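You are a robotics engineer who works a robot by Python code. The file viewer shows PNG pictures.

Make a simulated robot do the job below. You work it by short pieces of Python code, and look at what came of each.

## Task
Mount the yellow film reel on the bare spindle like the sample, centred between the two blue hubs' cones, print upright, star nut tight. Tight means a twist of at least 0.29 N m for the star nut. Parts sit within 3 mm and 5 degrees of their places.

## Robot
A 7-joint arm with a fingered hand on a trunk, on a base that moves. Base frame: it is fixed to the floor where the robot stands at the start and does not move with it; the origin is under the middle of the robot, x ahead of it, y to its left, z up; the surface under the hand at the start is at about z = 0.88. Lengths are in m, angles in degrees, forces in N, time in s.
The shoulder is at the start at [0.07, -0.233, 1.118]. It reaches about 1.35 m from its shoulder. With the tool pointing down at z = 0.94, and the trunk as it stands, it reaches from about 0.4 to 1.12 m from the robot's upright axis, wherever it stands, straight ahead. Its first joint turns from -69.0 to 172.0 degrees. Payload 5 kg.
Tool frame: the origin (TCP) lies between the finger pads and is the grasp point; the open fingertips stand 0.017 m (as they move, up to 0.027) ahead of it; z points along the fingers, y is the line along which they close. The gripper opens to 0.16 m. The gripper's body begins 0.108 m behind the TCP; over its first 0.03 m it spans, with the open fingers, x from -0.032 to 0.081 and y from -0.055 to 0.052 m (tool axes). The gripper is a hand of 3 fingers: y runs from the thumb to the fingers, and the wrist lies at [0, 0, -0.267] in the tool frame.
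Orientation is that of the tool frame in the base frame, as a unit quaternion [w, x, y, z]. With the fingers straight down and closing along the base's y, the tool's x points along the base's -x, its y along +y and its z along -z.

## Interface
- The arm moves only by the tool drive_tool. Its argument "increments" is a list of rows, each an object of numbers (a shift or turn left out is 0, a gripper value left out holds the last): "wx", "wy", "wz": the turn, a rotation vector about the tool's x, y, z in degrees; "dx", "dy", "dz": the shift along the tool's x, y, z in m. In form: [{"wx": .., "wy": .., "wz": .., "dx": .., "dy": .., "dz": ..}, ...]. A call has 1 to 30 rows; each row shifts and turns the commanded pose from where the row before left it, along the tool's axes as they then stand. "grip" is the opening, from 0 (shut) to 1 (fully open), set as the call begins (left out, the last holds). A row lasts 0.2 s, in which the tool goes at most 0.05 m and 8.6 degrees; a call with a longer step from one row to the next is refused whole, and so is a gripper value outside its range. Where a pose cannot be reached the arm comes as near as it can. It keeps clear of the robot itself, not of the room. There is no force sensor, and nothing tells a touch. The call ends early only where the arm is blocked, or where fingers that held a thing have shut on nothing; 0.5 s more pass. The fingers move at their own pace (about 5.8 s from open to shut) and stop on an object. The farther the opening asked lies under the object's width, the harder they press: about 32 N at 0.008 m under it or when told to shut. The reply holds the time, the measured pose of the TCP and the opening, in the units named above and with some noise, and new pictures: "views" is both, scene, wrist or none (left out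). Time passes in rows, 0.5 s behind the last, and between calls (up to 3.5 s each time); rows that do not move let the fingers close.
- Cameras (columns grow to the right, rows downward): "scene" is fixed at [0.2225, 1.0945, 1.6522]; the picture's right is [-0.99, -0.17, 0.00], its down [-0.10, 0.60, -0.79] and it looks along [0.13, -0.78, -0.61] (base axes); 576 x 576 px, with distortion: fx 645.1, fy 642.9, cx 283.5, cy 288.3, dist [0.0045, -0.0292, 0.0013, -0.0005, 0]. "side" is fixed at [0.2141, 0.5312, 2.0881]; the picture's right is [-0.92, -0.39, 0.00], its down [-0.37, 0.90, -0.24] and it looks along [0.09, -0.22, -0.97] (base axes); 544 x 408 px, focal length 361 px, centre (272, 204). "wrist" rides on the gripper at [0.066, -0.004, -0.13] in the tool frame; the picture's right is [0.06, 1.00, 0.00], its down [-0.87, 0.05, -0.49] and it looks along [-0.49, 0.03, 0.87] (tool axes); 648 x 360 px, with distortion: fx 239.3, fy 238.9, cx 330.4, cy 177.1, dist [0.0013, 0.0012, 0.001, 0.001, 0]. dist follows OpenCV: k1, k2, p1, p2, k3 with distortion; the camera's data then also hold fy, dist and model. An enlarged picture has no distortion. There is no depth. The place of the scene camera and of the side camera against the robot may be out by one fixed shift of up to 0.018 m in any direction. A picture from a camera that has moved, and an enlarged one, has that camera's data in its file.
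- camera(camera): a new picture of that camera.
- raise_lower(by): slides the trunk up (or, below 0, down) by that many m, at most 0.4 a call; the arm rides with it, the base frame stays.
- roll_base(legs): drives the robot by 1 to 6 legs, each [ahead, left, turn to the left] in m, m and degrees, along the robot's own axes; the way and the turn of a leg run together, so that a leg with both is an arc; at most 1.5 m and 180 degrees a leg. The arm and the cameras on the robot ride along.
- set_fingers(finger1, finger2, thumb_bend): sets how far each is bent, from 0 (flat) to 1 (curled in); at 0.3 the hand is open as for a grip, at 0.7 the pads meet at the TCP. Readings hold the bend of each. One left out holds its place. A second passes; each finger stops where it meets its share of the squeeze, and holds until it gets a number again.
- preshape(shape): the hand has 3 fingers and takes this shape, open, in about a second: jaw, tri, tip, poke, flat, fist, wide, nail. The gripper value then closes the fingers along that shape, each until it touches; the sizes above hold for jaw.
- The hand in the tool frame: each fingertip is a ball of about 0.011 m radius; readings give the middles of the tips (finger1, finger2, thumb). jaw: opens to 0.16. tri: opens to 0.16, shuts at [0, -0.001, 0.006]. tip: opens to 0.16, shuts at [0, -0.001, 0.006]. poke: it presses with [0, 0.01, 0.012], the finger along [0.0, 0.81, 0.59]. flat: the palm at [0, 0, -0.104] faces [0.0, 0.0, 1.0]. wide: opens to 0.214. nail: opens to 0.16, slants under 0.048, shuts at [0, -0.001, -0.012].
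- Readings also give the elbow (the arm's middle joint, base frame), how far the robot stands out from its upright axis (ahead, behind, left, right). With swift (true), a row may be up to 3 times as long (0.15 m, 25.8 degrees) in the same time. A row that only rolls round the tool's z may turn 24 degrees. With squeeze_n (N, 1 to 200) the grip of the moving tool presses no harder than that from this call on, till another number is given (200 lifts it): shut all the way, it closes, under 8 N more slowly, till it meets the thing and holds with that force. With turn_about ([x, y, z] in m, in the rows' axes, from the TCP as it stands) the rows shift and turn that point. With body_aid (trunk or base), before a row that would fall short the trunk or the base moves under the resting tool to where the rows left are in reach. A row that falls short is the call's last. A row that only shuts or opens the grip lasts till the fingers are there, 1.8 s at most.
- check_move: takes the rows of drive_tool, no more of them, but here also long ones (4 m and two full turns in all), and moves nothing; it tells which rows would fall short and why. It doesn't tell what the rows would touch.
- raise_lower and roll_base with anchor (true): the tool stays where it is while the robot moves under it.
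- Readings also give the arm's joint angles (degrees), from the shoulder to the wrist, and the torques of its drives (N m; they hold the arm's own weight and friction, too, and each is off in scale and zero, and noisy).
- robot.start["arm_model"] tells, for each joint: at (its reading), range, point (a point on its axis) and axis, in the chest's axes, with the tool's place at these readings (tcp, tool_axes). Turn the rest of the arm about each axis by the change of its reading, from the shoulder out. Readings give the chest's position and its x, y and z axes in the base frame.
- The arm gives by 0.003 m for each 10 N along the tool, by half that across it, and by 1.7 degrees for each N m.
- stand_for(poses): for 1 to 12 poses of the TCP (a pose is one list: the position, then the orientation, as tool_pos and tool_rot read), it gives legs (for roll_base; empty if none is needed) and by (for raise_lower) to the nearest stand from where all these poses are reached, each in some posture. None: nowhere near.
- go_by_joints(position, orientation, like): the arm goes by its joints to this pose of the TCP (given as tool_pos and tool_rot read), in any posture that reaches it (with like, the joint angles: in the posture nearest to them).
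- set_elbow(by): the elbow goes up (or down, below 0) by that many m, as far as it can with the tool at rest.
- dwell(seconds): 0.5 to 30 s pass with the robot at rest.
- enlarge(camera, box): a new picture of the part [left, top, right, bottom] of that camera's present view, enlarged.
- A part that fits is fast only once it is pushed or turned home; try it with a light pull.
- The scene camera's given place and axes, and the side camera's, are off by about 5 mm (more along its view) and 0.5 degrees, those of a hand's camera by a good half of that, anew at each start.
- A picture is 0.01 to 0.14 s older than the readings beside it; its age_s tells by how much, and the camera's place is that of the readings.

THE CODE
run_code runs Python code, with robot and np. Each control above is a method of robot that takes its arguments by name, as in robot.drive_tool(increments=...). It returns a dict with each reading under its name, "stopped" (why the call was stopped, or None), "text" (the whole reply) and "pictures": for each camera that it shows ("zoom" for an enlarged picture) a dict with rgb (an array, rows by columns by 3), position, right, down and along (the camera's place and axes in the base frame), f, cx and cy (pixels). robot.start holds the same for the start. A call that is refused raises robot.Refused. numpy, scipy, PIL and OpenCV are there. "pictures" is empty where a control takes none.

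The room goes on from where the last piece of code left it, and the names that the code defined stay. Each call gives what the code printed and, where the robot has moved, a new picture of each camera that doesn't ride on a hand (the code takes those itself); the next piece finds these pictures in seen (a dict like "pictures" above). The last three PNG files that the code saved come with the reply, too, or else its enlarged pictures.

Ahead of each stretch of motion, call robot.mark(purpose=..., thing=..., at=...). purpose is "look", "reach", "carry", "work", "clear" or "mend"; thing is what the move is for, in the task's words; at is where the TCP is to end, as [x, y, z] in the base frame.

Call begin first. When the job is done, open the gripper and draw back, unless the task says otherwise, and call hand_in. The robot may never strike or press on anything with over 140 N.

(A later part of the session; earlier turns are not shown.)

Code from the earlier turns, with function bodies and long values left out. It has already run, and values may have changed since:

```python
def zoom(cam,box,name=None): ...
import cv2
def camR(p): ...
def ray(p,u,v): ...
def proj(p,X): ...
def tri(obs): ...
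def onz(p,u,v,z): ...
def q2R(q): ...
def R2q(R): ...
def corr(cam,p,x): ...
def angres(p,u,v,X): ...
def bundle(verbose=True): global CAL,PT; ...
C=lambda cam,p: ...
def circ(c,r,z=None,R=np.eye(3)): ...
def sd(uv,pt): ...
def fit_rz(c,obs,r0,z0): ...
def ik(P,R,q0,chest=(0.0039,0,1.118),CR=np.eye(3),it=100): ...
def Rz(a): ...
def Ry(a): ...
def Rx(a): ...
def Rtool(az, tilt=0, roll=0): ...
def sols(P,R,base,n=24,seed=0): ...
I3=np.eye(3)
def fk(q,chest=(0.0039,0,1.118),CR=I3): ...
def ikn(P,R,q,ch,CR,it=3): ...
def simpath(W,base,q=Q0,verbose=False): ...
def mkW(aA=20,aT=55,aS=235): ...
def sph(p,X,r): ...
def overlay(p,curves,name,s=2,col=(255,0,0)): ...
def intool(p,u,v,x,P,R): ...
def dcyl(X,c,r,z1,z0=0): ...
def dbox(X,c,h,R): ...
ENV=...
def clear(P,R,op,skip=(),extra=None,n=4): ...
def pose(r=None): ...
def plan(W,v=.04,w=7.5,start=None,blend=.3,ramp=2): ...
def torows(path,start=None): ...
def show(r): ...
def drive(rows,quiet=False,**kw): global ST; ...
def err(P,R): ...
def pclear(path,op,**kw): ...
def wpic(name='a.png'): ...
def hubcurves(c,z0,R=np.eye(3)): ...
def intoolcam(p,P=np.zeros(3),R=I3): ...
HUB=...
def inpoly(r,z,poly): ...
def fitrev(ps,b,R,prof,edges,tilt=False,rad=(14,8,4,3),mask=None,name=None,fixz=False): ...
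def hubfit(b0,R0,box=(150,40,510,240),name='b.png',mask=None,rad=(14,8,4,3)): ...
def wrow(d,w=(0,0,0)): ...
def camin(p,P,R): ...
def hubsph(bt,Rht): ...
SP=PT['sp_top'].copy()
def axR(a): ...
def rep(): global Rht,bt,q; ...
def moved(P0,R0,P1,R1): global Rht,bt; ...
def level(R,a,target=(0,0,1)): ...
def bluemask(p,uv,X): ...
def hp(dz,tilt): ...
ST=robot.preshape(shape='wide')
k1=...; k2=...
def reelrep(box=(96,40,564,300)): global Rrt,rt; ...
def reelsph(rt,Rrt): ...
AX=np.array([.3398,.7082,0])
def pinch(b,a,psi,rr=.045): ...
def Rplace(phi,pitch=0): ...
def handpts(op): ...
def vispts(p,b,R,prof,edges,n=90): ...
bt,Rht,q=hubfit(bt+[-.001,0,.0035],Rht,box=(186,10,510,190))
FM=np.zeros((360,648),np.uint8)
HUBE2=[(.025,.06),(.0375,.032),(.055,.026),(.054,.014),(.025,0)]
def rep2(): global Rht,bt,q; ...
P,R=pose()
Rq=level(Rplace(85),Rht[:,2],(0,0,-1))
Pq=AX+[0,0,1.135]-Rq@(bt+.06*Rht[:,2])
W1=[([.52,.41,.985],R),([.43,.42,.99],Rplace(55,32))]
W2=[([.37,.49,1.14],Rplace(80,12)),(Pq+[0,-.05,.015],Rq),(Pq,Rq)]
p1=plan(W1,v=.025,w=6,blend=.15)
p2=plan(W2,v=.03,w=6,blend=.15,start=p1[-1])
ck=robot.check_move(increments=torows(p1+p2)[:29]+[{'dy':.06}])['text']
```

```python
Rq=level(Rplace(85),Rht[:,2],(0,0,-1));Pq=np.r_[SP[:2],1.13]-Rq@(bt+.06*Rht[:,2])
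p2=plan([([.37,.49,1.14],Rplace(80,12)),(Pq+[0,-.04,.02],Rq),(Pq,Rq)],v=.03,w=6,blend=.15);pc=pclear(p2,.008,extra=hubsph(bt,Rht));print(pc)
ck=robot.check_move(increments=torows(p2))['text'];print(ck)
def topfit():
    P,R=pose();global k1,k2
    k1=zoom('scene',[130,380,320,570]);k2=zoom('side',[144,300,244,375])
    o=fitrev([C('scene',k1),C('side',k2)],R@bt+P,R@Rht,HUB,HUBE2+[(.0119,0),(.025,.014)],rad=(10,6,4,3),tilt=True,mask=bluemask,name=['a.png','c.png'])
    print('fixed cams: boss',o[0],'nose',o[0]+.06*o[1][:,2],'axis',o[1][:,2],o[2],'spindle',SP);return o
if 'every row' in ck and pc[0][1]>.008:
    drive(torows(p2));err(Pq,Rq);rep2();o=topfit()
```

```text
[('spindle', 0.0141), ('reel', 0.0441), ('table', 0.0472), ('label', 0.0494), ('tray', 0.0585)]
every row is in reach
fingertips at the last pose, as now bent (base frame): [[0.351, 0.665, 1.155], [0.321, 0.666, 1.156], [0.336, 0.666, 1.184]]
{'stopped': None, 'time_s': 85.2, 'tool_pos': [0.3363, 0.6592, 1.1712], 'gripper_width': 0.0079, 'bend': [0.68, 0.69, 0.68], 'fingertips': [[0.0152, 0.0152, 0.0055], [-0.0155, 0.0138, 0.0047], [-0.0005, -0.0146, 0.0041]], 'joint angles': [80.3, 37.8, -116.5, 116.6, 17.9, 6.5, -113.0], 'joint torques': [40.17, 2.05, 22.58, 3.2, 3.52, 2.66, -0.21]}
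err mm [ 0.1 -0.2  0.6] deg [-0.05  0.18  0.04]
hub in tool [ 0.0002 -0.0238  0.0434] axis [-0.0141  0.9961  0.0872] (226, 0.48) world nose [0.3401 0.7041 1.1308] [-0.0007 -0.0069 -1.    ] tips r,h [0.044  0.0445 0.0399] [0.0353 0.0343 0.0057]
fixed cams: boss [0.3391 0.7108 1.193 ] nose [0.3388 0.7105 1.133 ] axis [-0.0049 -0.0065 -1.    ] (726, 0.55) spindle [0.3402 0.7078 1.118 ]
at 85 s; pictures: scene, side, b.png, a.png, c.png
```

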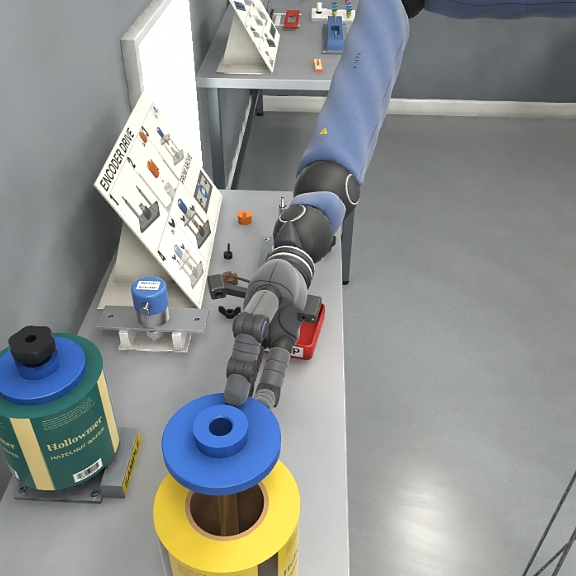

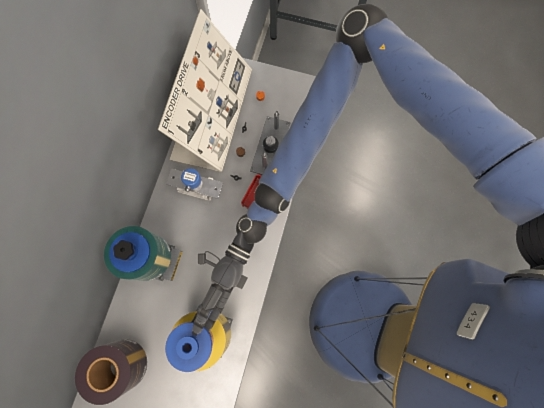

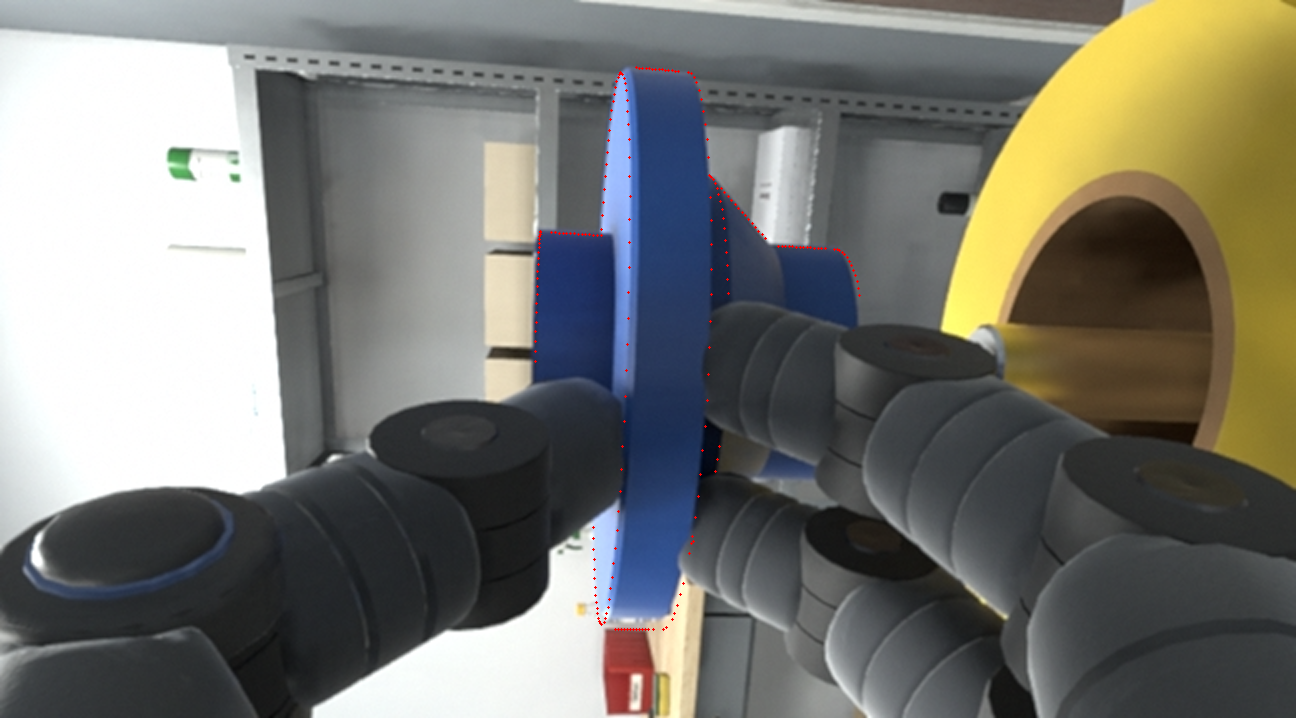

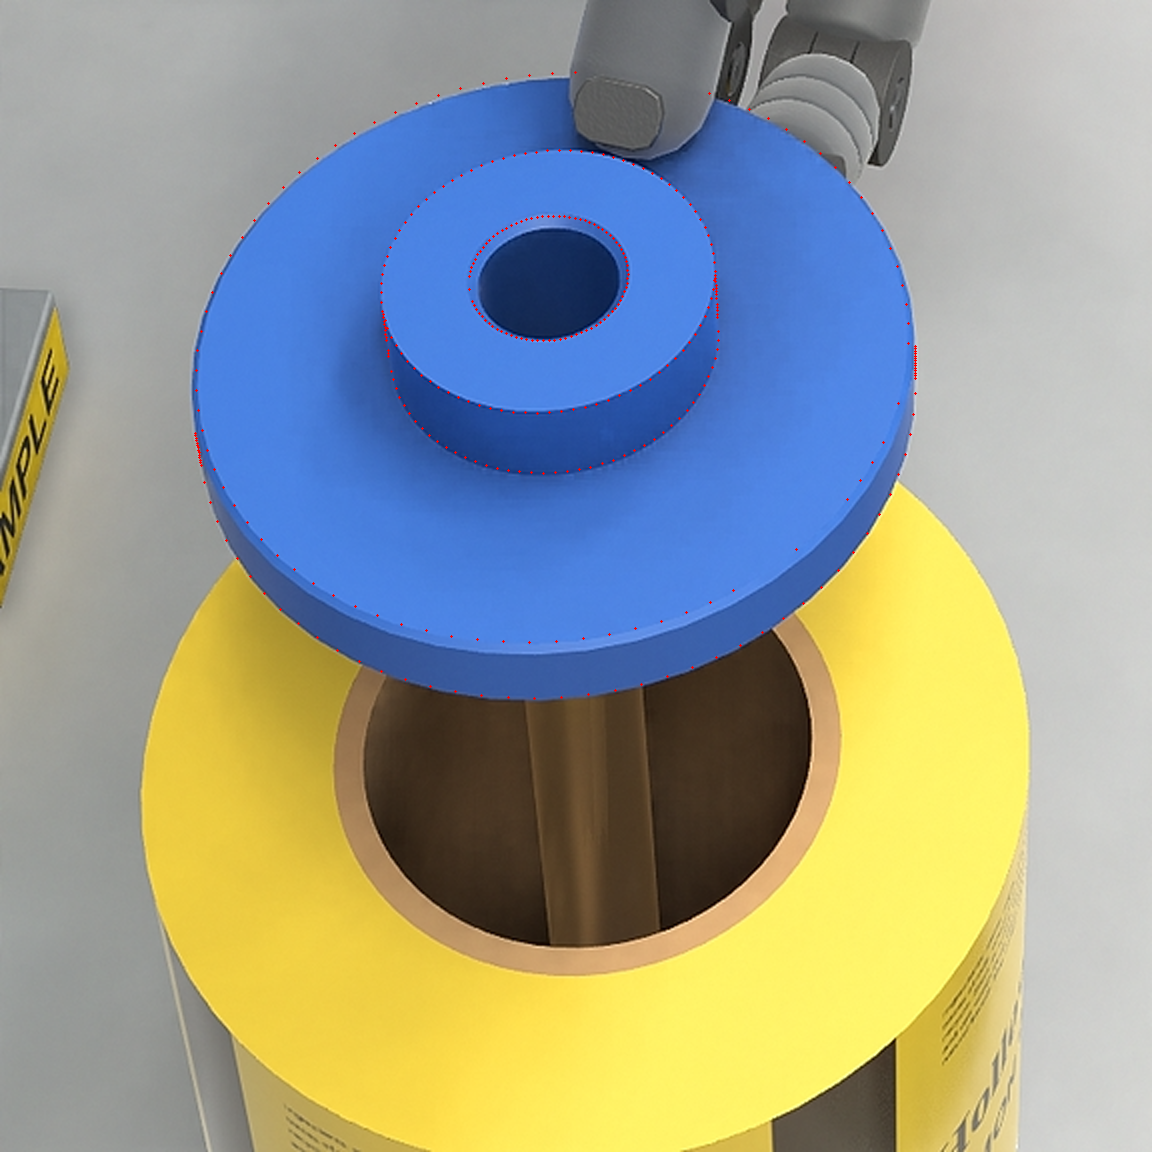

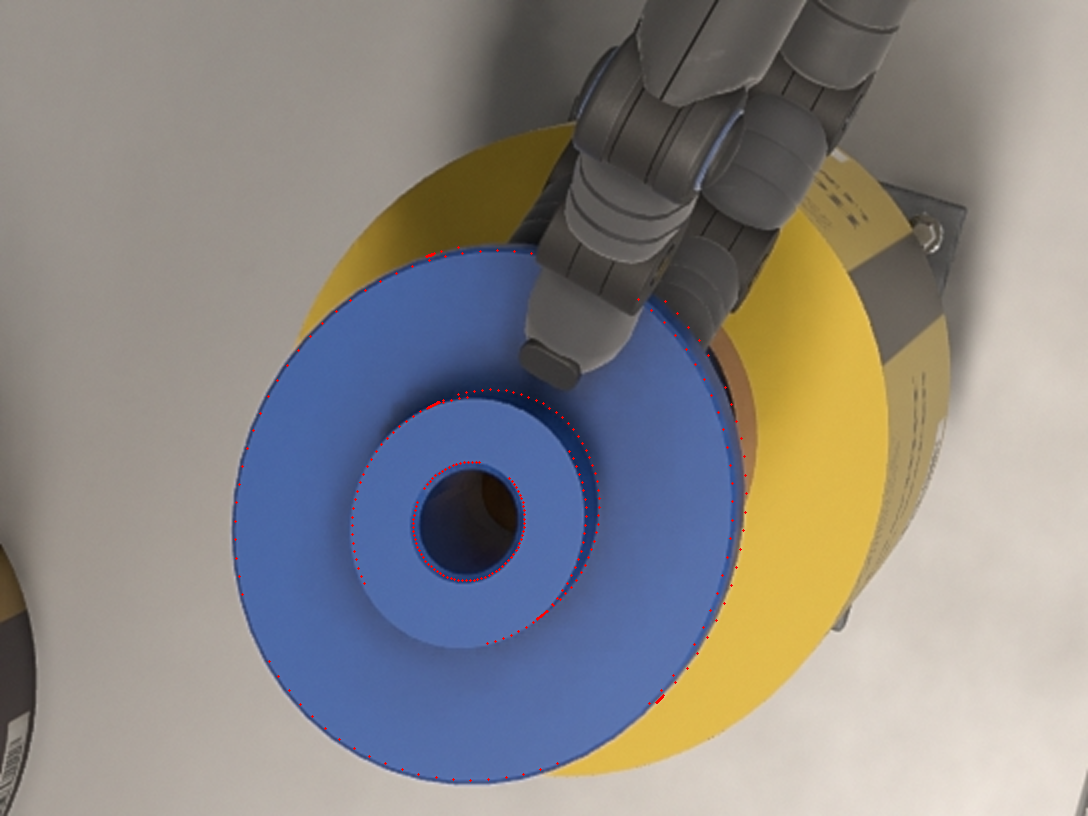

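```python
bc=tri([(C('scene',k1),549/2,279/2),(C('side',k2),468/2,522/2)]);print(bc)
P,R=pose();ax=(o[1][:,2]+R@Rht[:,2])/2;ax/=np.linalg.norm(ax);boss=(bc[0]+o[0])/2;nose=boss+.06*ax
bt=R.T@(boss-P);Rht=R.T@axR(ax);print(bt,nose)
wc=intoolcam(zoom('wrist',[150,40,510,240]))
for nm,u,v,x in(('fj3',915/2,347/2,.0275),('fj2',1192/2,487/2,.0285)):print(nm,intool(wc,u,v,x,np.zeros(3),I3))
dxy=SP[:2]-nose[:2];print(dxy)
for dz in(.044,.048,.052):print(dz,clear(P+np.r_[dxy,-dz],R,.008,n=2))
drive([wrow([dxy[0]*.6,dxy[1]*.6,-.004]),wrow([dxy[0]*.4,dxy[1]*.4,-.007])]+[wrow([0,0,-d]) for d in(.008,.007,.004)]);o=topfit()
```

```text
(array([0.3391, 0.7111, 1.1929]), array([0.0001, 0.0001]))
[-0.0013 -0.0265  0.0496] [0.3389 0.7106 1.1329]
fj3 [ 0.0275  0.0331 -0.0152]
fj2 [ 0.0285  0.049  -0.0533]
[ 0.0013 -0.0028]
0.044 [('reel', 0.0137), ('spindle', 0.0271)]
0.048 [('reel', 0.0097), ('spindle', 0.0271)]
0.052 [('reel', 0.0057), ('spindle', 0.0271)]
{'stopped': None, 'time_s': 86.4, 'tool_pos': [0.3365, 0.6565, 1.141], 'gripper_width': 0.0079, 'bend': [0.68, 0.69, 0.68], 'fingertips': [[0.0152, 0.0152, 0.0055], [-0.0155, 0.0138, 0.0047], [-0.0005, -0.0146, 0.0041]], 'joint angles': [77.9, 37.4, -116.9, 114.5, 18.7, 7.9, -114.8], 'joint torques': [40.42, 2.02, 22.67, 3.97, 3.53, 2.89, -0.28]}
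fixed cams: boss [0.3401 0.7085 1.1635] nose [0.3399 0.7087 1.1035] axis [-0.0021  0.0018 -1.    ] (776, 0.43) spindle [0.3402 0.7078 1.118 ]
at 86 s; pictures: scene, side, a.png, c.png
```

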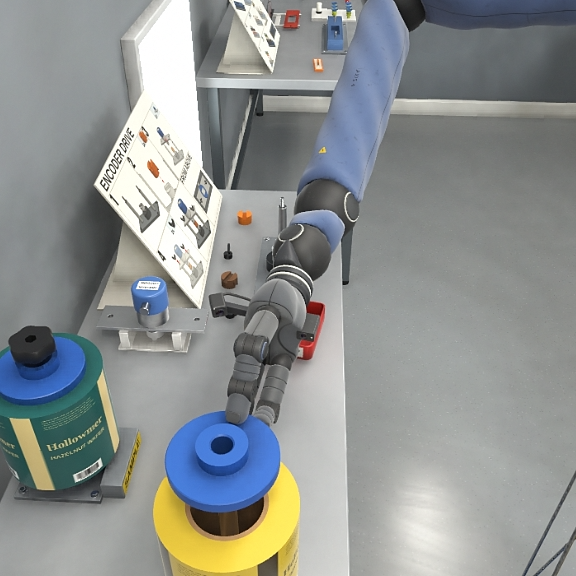

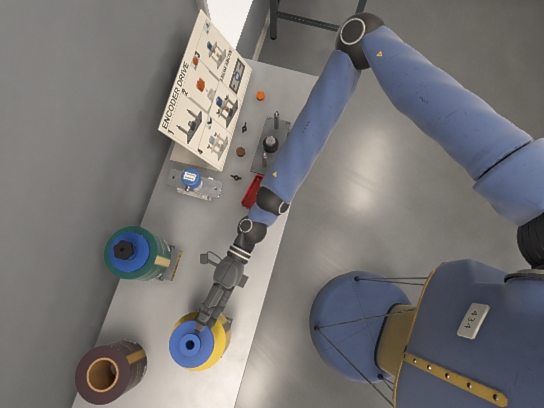

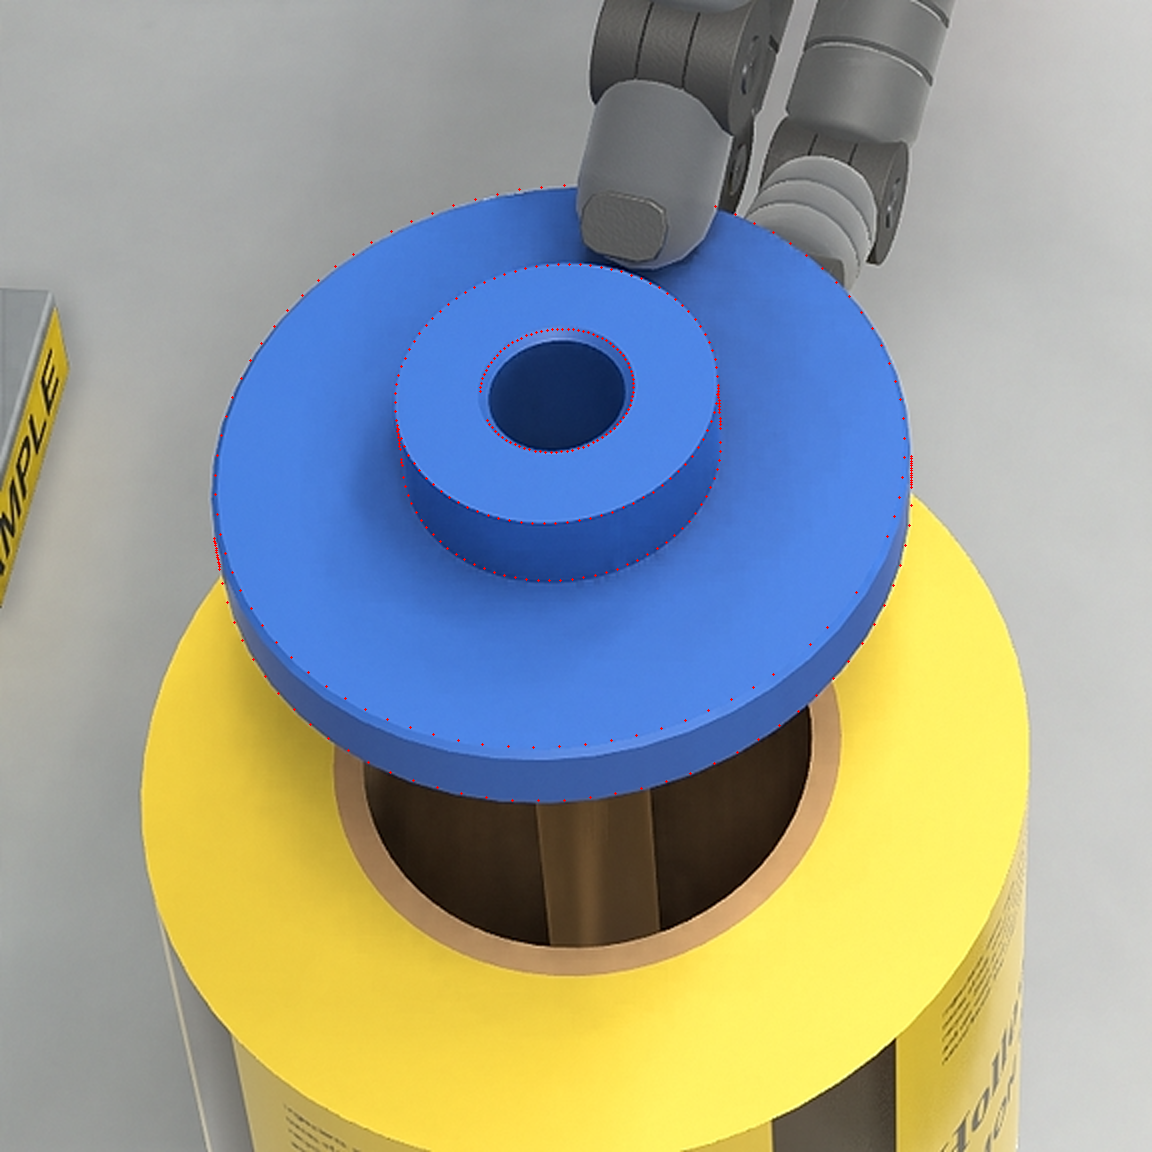

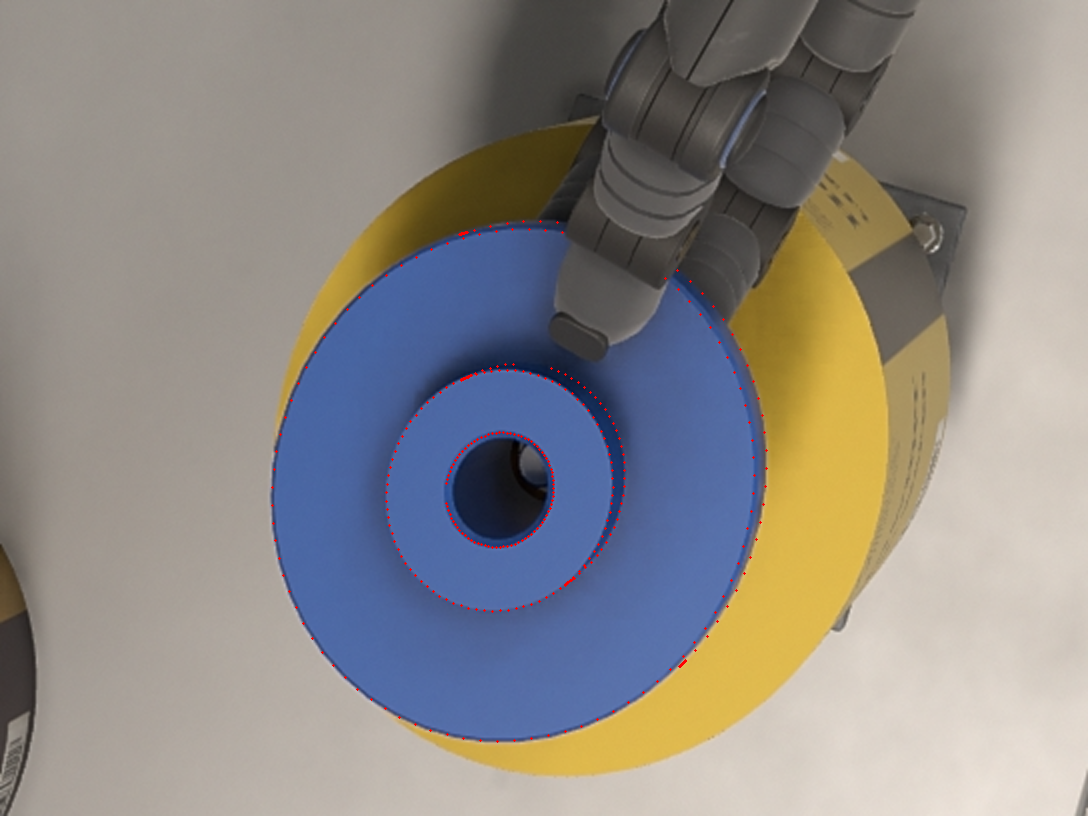

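```python
def handpts(op):
    P=[];O=[0,.008,.096,.127,.16,.214]
    y3=np.interp(op,O,[.031,.034,.065,.078,.081,.1]);y2=np.interp(op,O,[.049,.051,.071,.074,.068,.075])
    z3=np.interp(op,O,[-.014,-.015,-.023,-.023,-.026,-.04]);z2=np.interp(op,O,[-.053,-.054,-.062,-.064,-.063,-.07])
    for x,s in((.015,1),(-.015,1),(0,-1)):
        K=np.array([[x,s*.035,-.112],[x,s*y2,z2],[x,s*y3,z3],[x,s*(op/2+.011),.006 if s>0 else .005]])
        for i,(ra,rb) in enumerate(((.015,.015),(.015,.0125),(.013,.0115))):
            P.append(np.r_[K[i],ra])
            for k in(.25,.5,.75):P.append(np.r_[K[i]+(K[i+1]-K[i])*k,rb])
        P.append(np.r_[K[3],.011])
    for x in(-.025,0,.025):
        for y in(-.04,0,.045):
            for z in(-.114,-.135,-.157):P.append([x,y,z,.012])
    for z in(-.18,-.21):P.append([0,0,z,.04])
    P+= [[0,0,-.267,.06],[0,0,-.36,.065],[.075,-.004,-.14,.021],[.05,0,-.14,.016],[-.04,0,-.135,.012],[-.04,0,-.15,.012]]
    return np.array(P)
drive([wrow([.0002,-.0006,-.003])]+[wrow([0,0,-d]) for d in(.003,.003,.004,.004)]);o=topfit()
P,R=pose();print(clear(P,R,.008,n=2),R.T@o[1][:,2])
ft=np.array([0,.0145,.0055]);c0=P+R@ft;print(c0)
for dp in(0,12,25,35,45):
    Rn=R@Rx(-dp)
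    print(dp,[(op,clear(c0-Rn@[0,op/2+.011,.006],Rn,op,n=1,skip=('spindle',))) for op in(.008,.04,.06)])
if o[0][2]<1.149:
    path=[(c0-[0,0,.0055*s]-R@Rx(-12*s)@ft,R@Rx(-12*s)) for s in(.2,.45,.75,1)];print(pclear(path,.008))
    drive([{}]+torows(path),squeeze_n=4);P1,R1=pose();bt=R1.T@(o[0]-[0,0,.0055]-P1);Rht=R1.T@o[1];o=topfit()
```

```text
{'stopped': None, 'time_s': 87.9, 'tool_pos': [0.337, 0.6562, 1.1244], 'gripper_width': 0.0077, 'bend': [0.68, 0.69, 0.68], 'fingertips': [[0.0152, 0.0152, 0.0055], [-0.0155, 0.0138, 0.0047], [-0.0005, -0.0146, 0.0041]], 'joint angles': [77.0, 36.9, -117.8, 113.4, 19.8, 8.6, -115.6], 'joint torques': [40.48, 1.77, 22.58, 3.95, 3.37, 2.94, -0.22]}
fixed cams: boss [0.3399 0.7079 1.1459] nose [0.3397 0.708  1.0859] axis [-0.0028  0.0015 -1.    ] (772, 0.45) spindle [0.3402 0.7078 1.118 ]
[('reel', 0.0049), ('spindle', 0.028)] [-0.0183  0.9953  0.0953]
[0.3376 0.6603 1.1094]
0 [(0.008, [('reel', 0.0056)]), (0.04, [('reel', 0.012)]), (0.06, [('reel', 0.0154)])]
12 [(0.008, [('reel', 0.0124)]), (0.04, [('reel', 0.0178)]), (0.06, [('reel', 0.0211)])]
25 [(0.008, [('reel', 0.0185)]), (0.04, [('reel', 0.024)]), (0.06, [('reel', 0.0262)])]
35 [(0.008, [('reel', 0.0234)]), (0.04, [('reel', 0.0262)]), (0.06, [('reel', 0.0262)])]
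45 [(0.008, [('reel', 0.0262)]), (0.04, [('reel', 0.0262)]), (0.06, [('reel', 0.0262)])]
[('reel', 0.0055), ('spindle', 0.0216), ('sample', 0.1371), ('table', 0.1833), ('post2', 0.1869)]
{'stopped': None, 'time_s': 89.3, 'tool_pos': [0.338, 0.6598, 1.1187], 'gripper_width': 0.0071, 'bend': [0.68, 0.68, 0.69], 'fingertips': [[0.0152, 0.0142, 0.0069], [-0.0152, 0.0153, 0.0063], [-0.0004, -0.0161, 0.0051]], 'joint angles': [83.9, 35.7, -118.9, 116.3, 8.8, 1.1, -110.9], 'joint torques': [39.49, 0.81, 18.81, 1.82, 2.26, 1.9, -0.19]}
fixed cams: boss [0.3399 0.7122 1.1391] nose [0.3402 0.7072 1.0793] axis [ 0.0042 -0.0832 -0.9965] (565, 0.41) spindle [0.3402 0.7078 1.118 ]
at 89 s; pictures: scene, side, a.png, c.png
```

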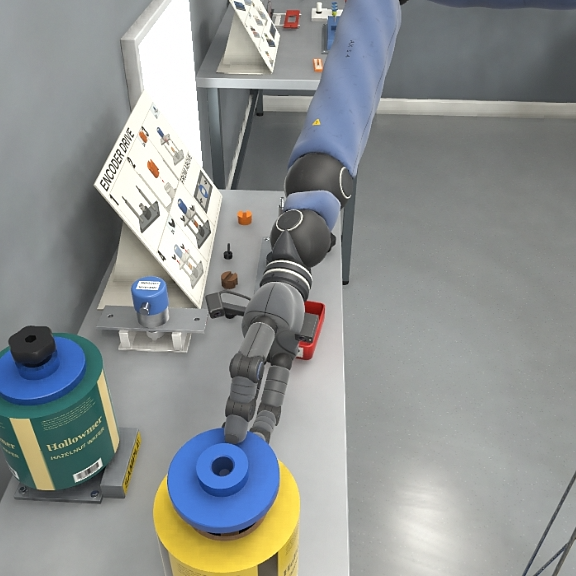

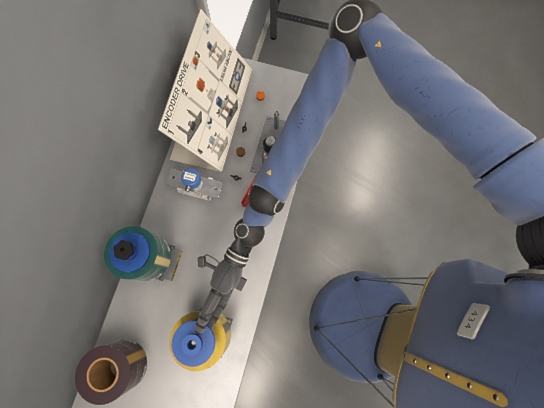

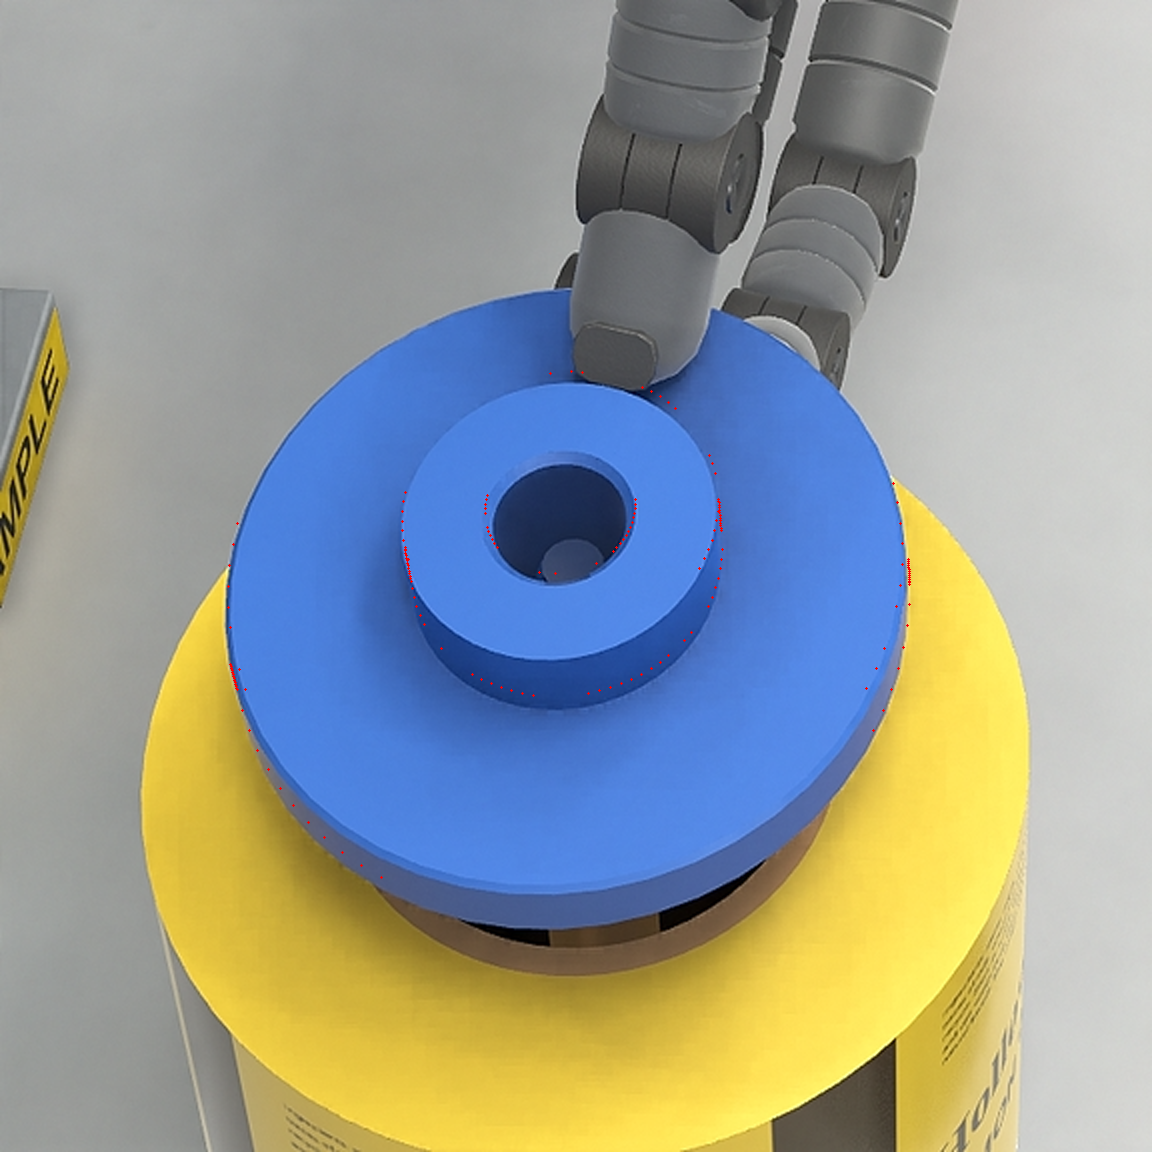

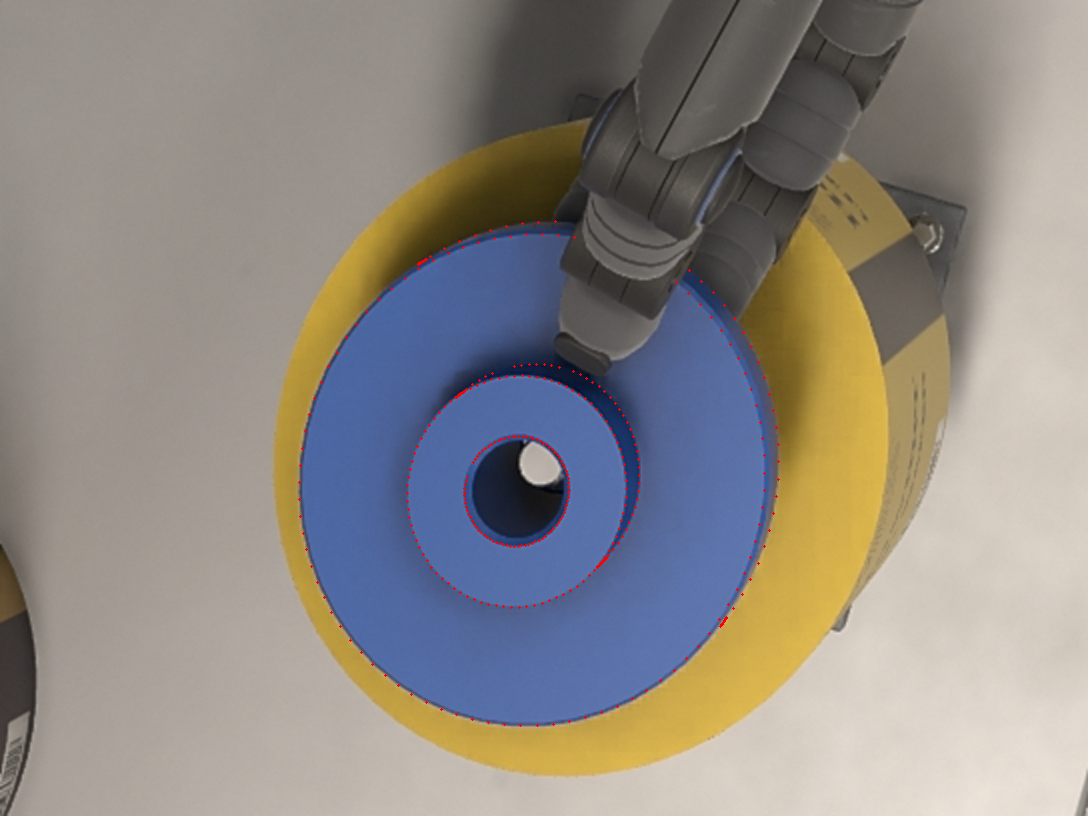

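```python
P,R=pose();c0=P+R@ft;Rn=R@Rx(-15);c1=np.r_[c0[:2]+[0,-.001],1.0845];Pn=c1-Rn@[0,.036,.006];print(c0,P,Pn)
path=[(P+(Pn-P)*s,R@Rx(-15*s)) for s in np.arange(1,8)/7]
print(clear(P,R,.05,n=2),pclear(path,.05),pclear(path,.03))
drive(torows(path),grip=.235);P1,R1=pose();print((np.array(ST['fingertips'])@R1.T+P1))
k1=zoom('scene',[130,386,320,576],'a.png');w=wpic('b.png')
```

```text
[0.3383 0.6607 1.1032] [0.338  0.6598 1.1187] [0.3391 0.6739 1.1181]
[('reel', -0.0048), ('spindle', 0.0295)] [('reel', -0.0042), ('spindle', 0.0169), ('sample', 0.1438), ('table', 0.1839), ('label', 0.2129)] [('reel', -0.0002), ('spindle', 0.0093), ('sample', 0.1438), ('table', 0.1876), ('brown', 0.2144)]
{'stopped': None, 'time_s': 91.2, 'tool_pos': [0.3405, 0.673, 1.1176], 'gripper_width': 0.0525, 'bend': [0.57, 0.56, 0.57], 'fingertips': [[0.0143, 0.0374, 0.0062], [-0.0152, 0.0377, 0.0068], [0.0002, -0.0386, 0.0054]], 'joint angles': [93.4, 30.1, -119.8, 117.9, -6.0, -6.0, -99.5], 'joint torques': [40.36, -0.22, 19.93, -0.2, 2.42, 1.66, -0.27]}
[[0.3539 0.6567 1.083 ]
 [0.3246 0.6596 1.082 ]
 [0.3425 0.6984 1.1471]]
at 91 s; pictures: scene, side, a.png, b.png
```

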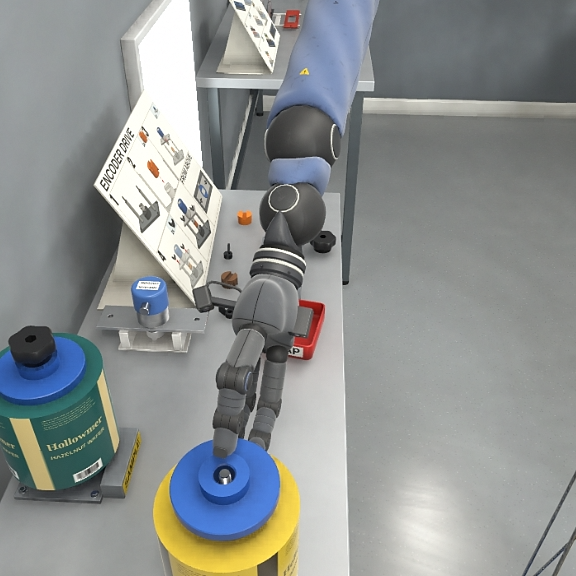

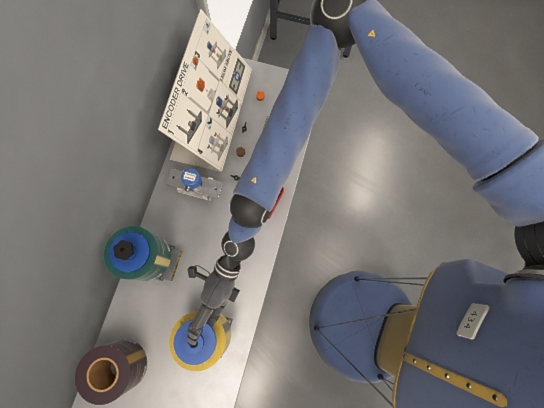

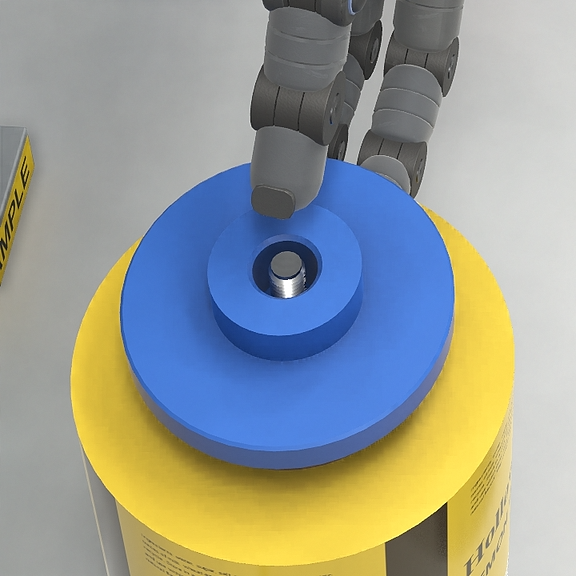

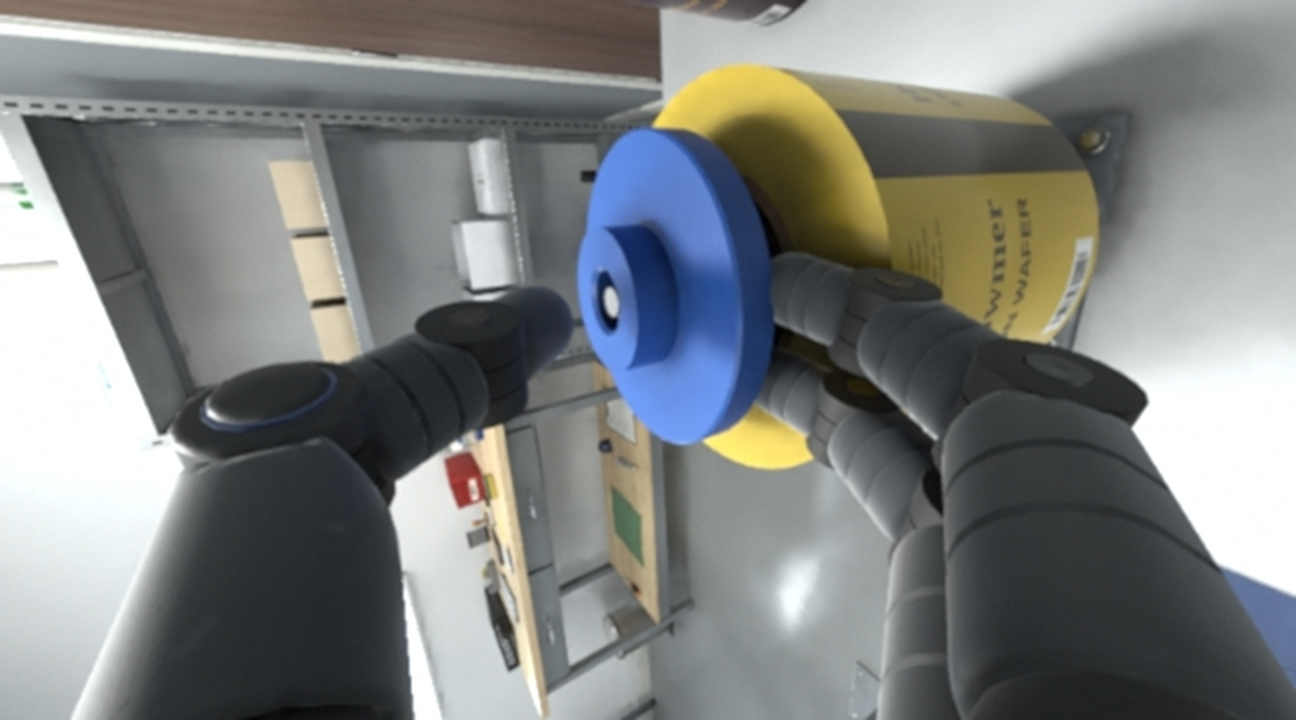

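```python
u=-np.array([np.cos(np.radians(85)),np.sin(np.radians(85)),0]);P,R=pose()
robot.mark(purpose='clear',thing='upper blue hub',at=list(map(float,P+u*.04+[0,0,.008])))
drive([wrow(u*d+[0,0,z]) for d,z in((.002,.0005),(.003,.0003),(.003,0),(.003,0),(.003,0),(.004,0),(.008,.002),(.014,.005))])
P,R=pose();bt=R.T@(np.r_[SP[:2],1.098]-P);Rht=R.T@axR([0,0,-1]);o=topfit();w=wpic('b.png')
```

```text
{'stopped': None, 'time_s': 93.4, 'tool_pos': [0.3357, 0.635, 1.1261], 'gripper_width': 0.0514, 'bend': [0.58, 0.58, 0.57], 'fingertips': [[0.015, 0.0356, 0.0061], [-0.015, 0.0364, 0.0063], [0.0002, -0.0386, 0.0054]], 'joint angles': [94.4, 34.2, -120.8, 120.2, -5.7, -4.5, -101.1], 'joint torques': [39.69, -0.35, 20.21, -0.94, 2.16, 1.76, -0.28]}
fixed cams: boss [0.3393 0.7094 1.1046] nose [0.3401 0.7079 1.0446] axis [ 0.0124 -0.0253 -0.9996] (762, 0.33) spindle [0.3402 0.7078 1.118 ]
at 93 s; pictures: scene, side, a.png, c.png, b.png
```

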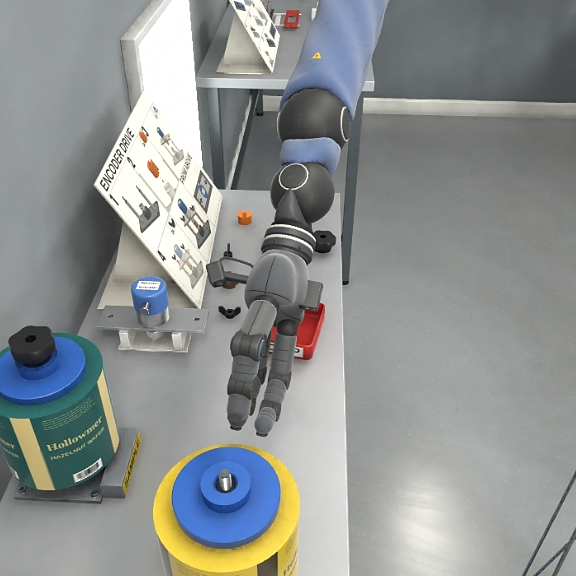

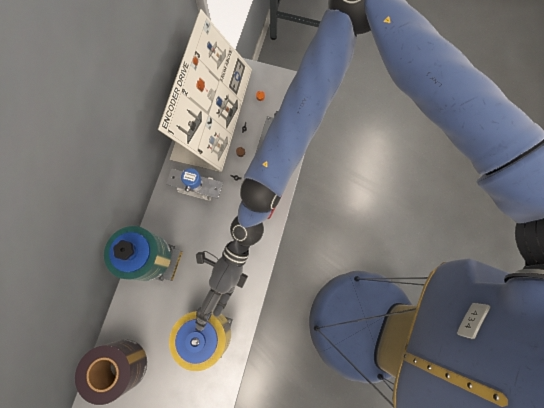

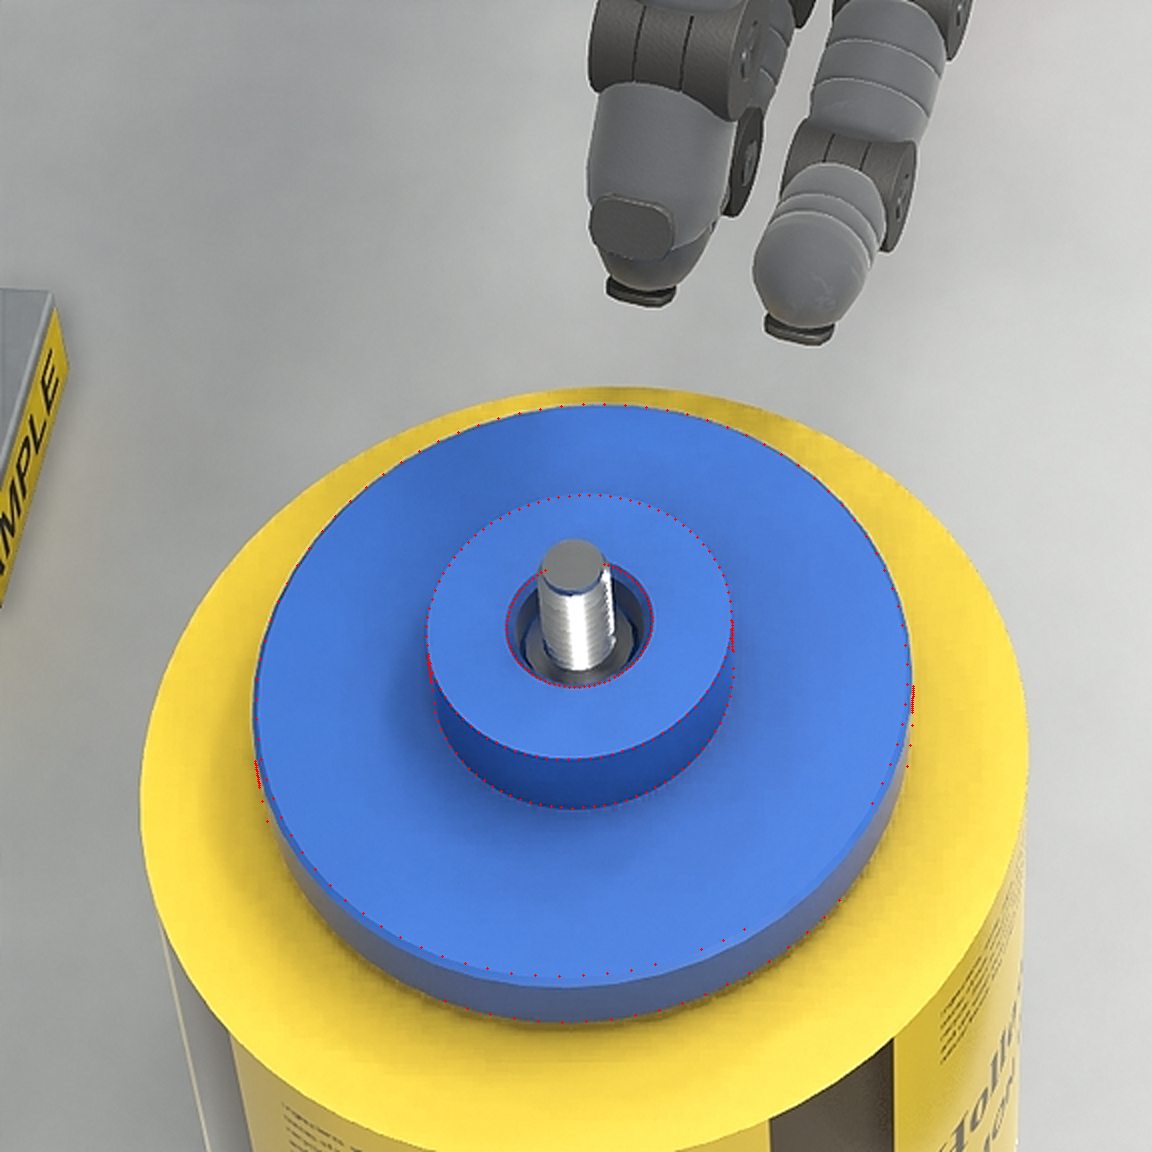

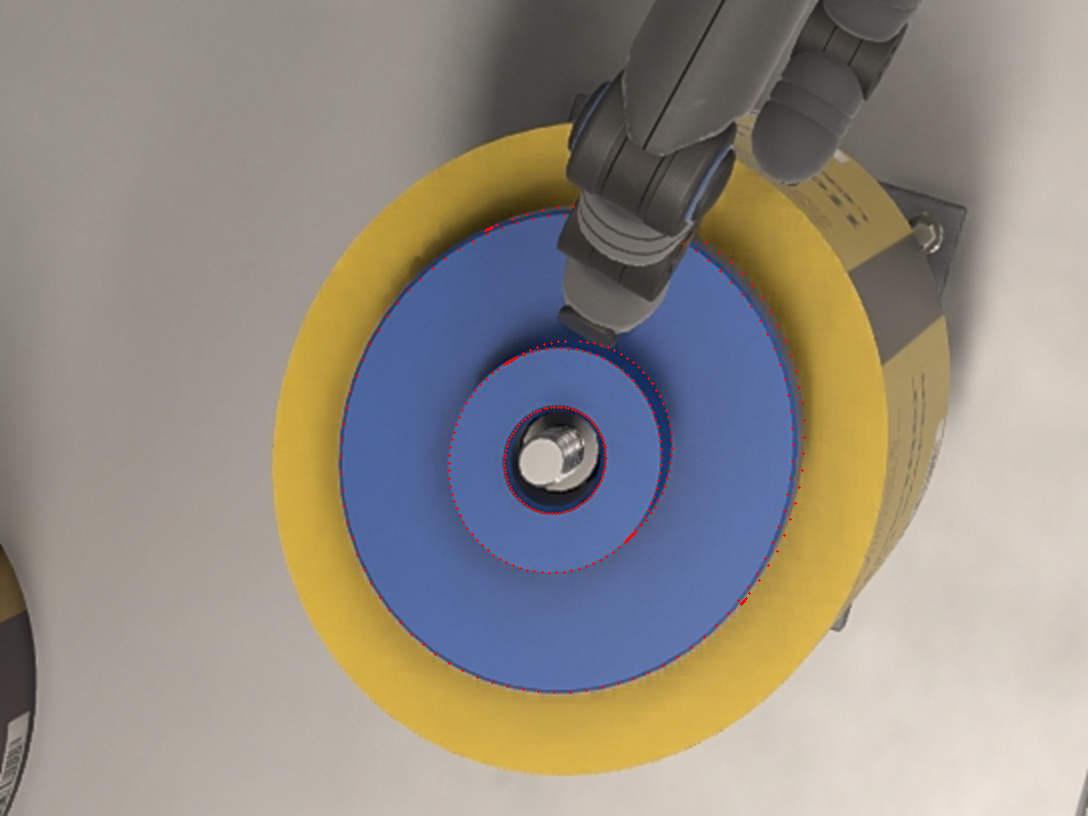

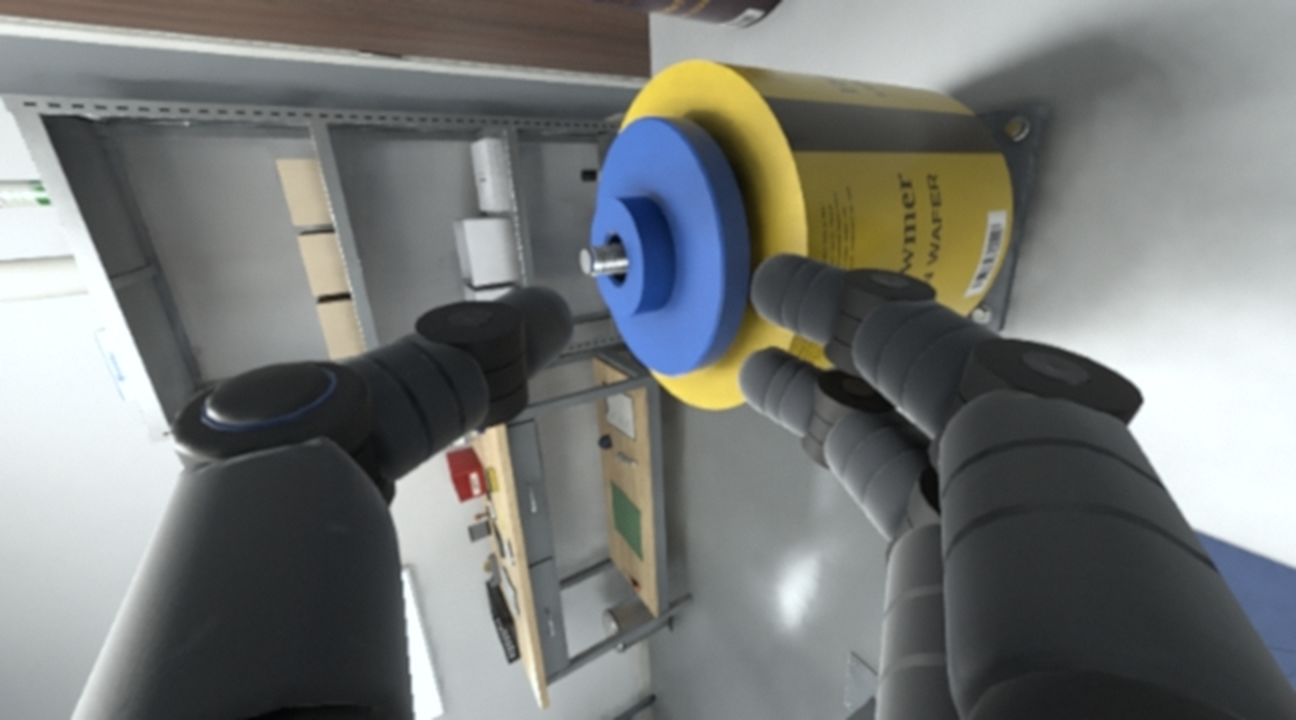

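```python
P,R=pose();fc=np.array(ST['fingertips'][:2]).mean(0);c=P+R@fc;print(c)
tg=np.array([.341,.669,1.093]);robot.mark(purpose='work',thing='upper blue hub',at=list(map(float,tg-R@fc)))
path=plan([(np.r_[c[0],c[1]+.008,1.115]-R@fc,R),(np.r_[tg[:2],1.115]-R@fc,R),(np.r_[tg[:2],1.105]-R@fc,R)],v=.018,blend=.06,ramp=1)
print(np.array([p+r@fc for p,r in path]))
drive(torows(path)+[wrow([0,0,-.003])]*4);P,R=pose();print(np.array(ST['fingertips'])@R.T+P)
bt=R.T@(np.r_[SP[:2],1.099]-P);Rht=R.T@axR([0,0,-1]);o=topfit();w=wpic('b.png')
```

```text
[0.335  0.6209 1.0924]
[[0.335  0.6234 1.0994]
 [0.3353 0.6298 1.1113]
 [0.3369 0.642  1.115 ]
 [0.3392 0.6568 1.115 ]
 [0.3408 0.668  1.1114]
 [0.341  0.669  1.105 ]]
{'stopped': None, 'time_s': 95.6, 'tool_pos': [0.3417, 0.6823, 1.1266], 'gripper_width': 0.0513, 'bend': [0.58, 0.58, 0.57], 'fingertips': [[0.015, 0.0356, 0.0061], [-0.0151, 0.0348, 0.0055], [0.0002, -0.0386, 0.0054]], 'joint angles': [93.8, 29.3, -119.2, 117.6, -6.1, -6.2, -98.5], 'joint torques': [42.69, 0.65, 20.07, -0.46, 2.17, 1.54, -0.27]}
[[0.3559 0.667  1.0936]
 [0.3259 0.6696 1.0941]
 [0.3437 0.7075 1.1562]]
fixed cams: boss [0.3396 0.709  1.0985] nose [0.3396 0.7094 1.0385] axis [-0.      0.0068 -1.    ] (626, 0.48) spindle [0.3402 0.7078 1.118 ]
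at 96 s; pictures: scene, side, a.png, c.png, b.png
```

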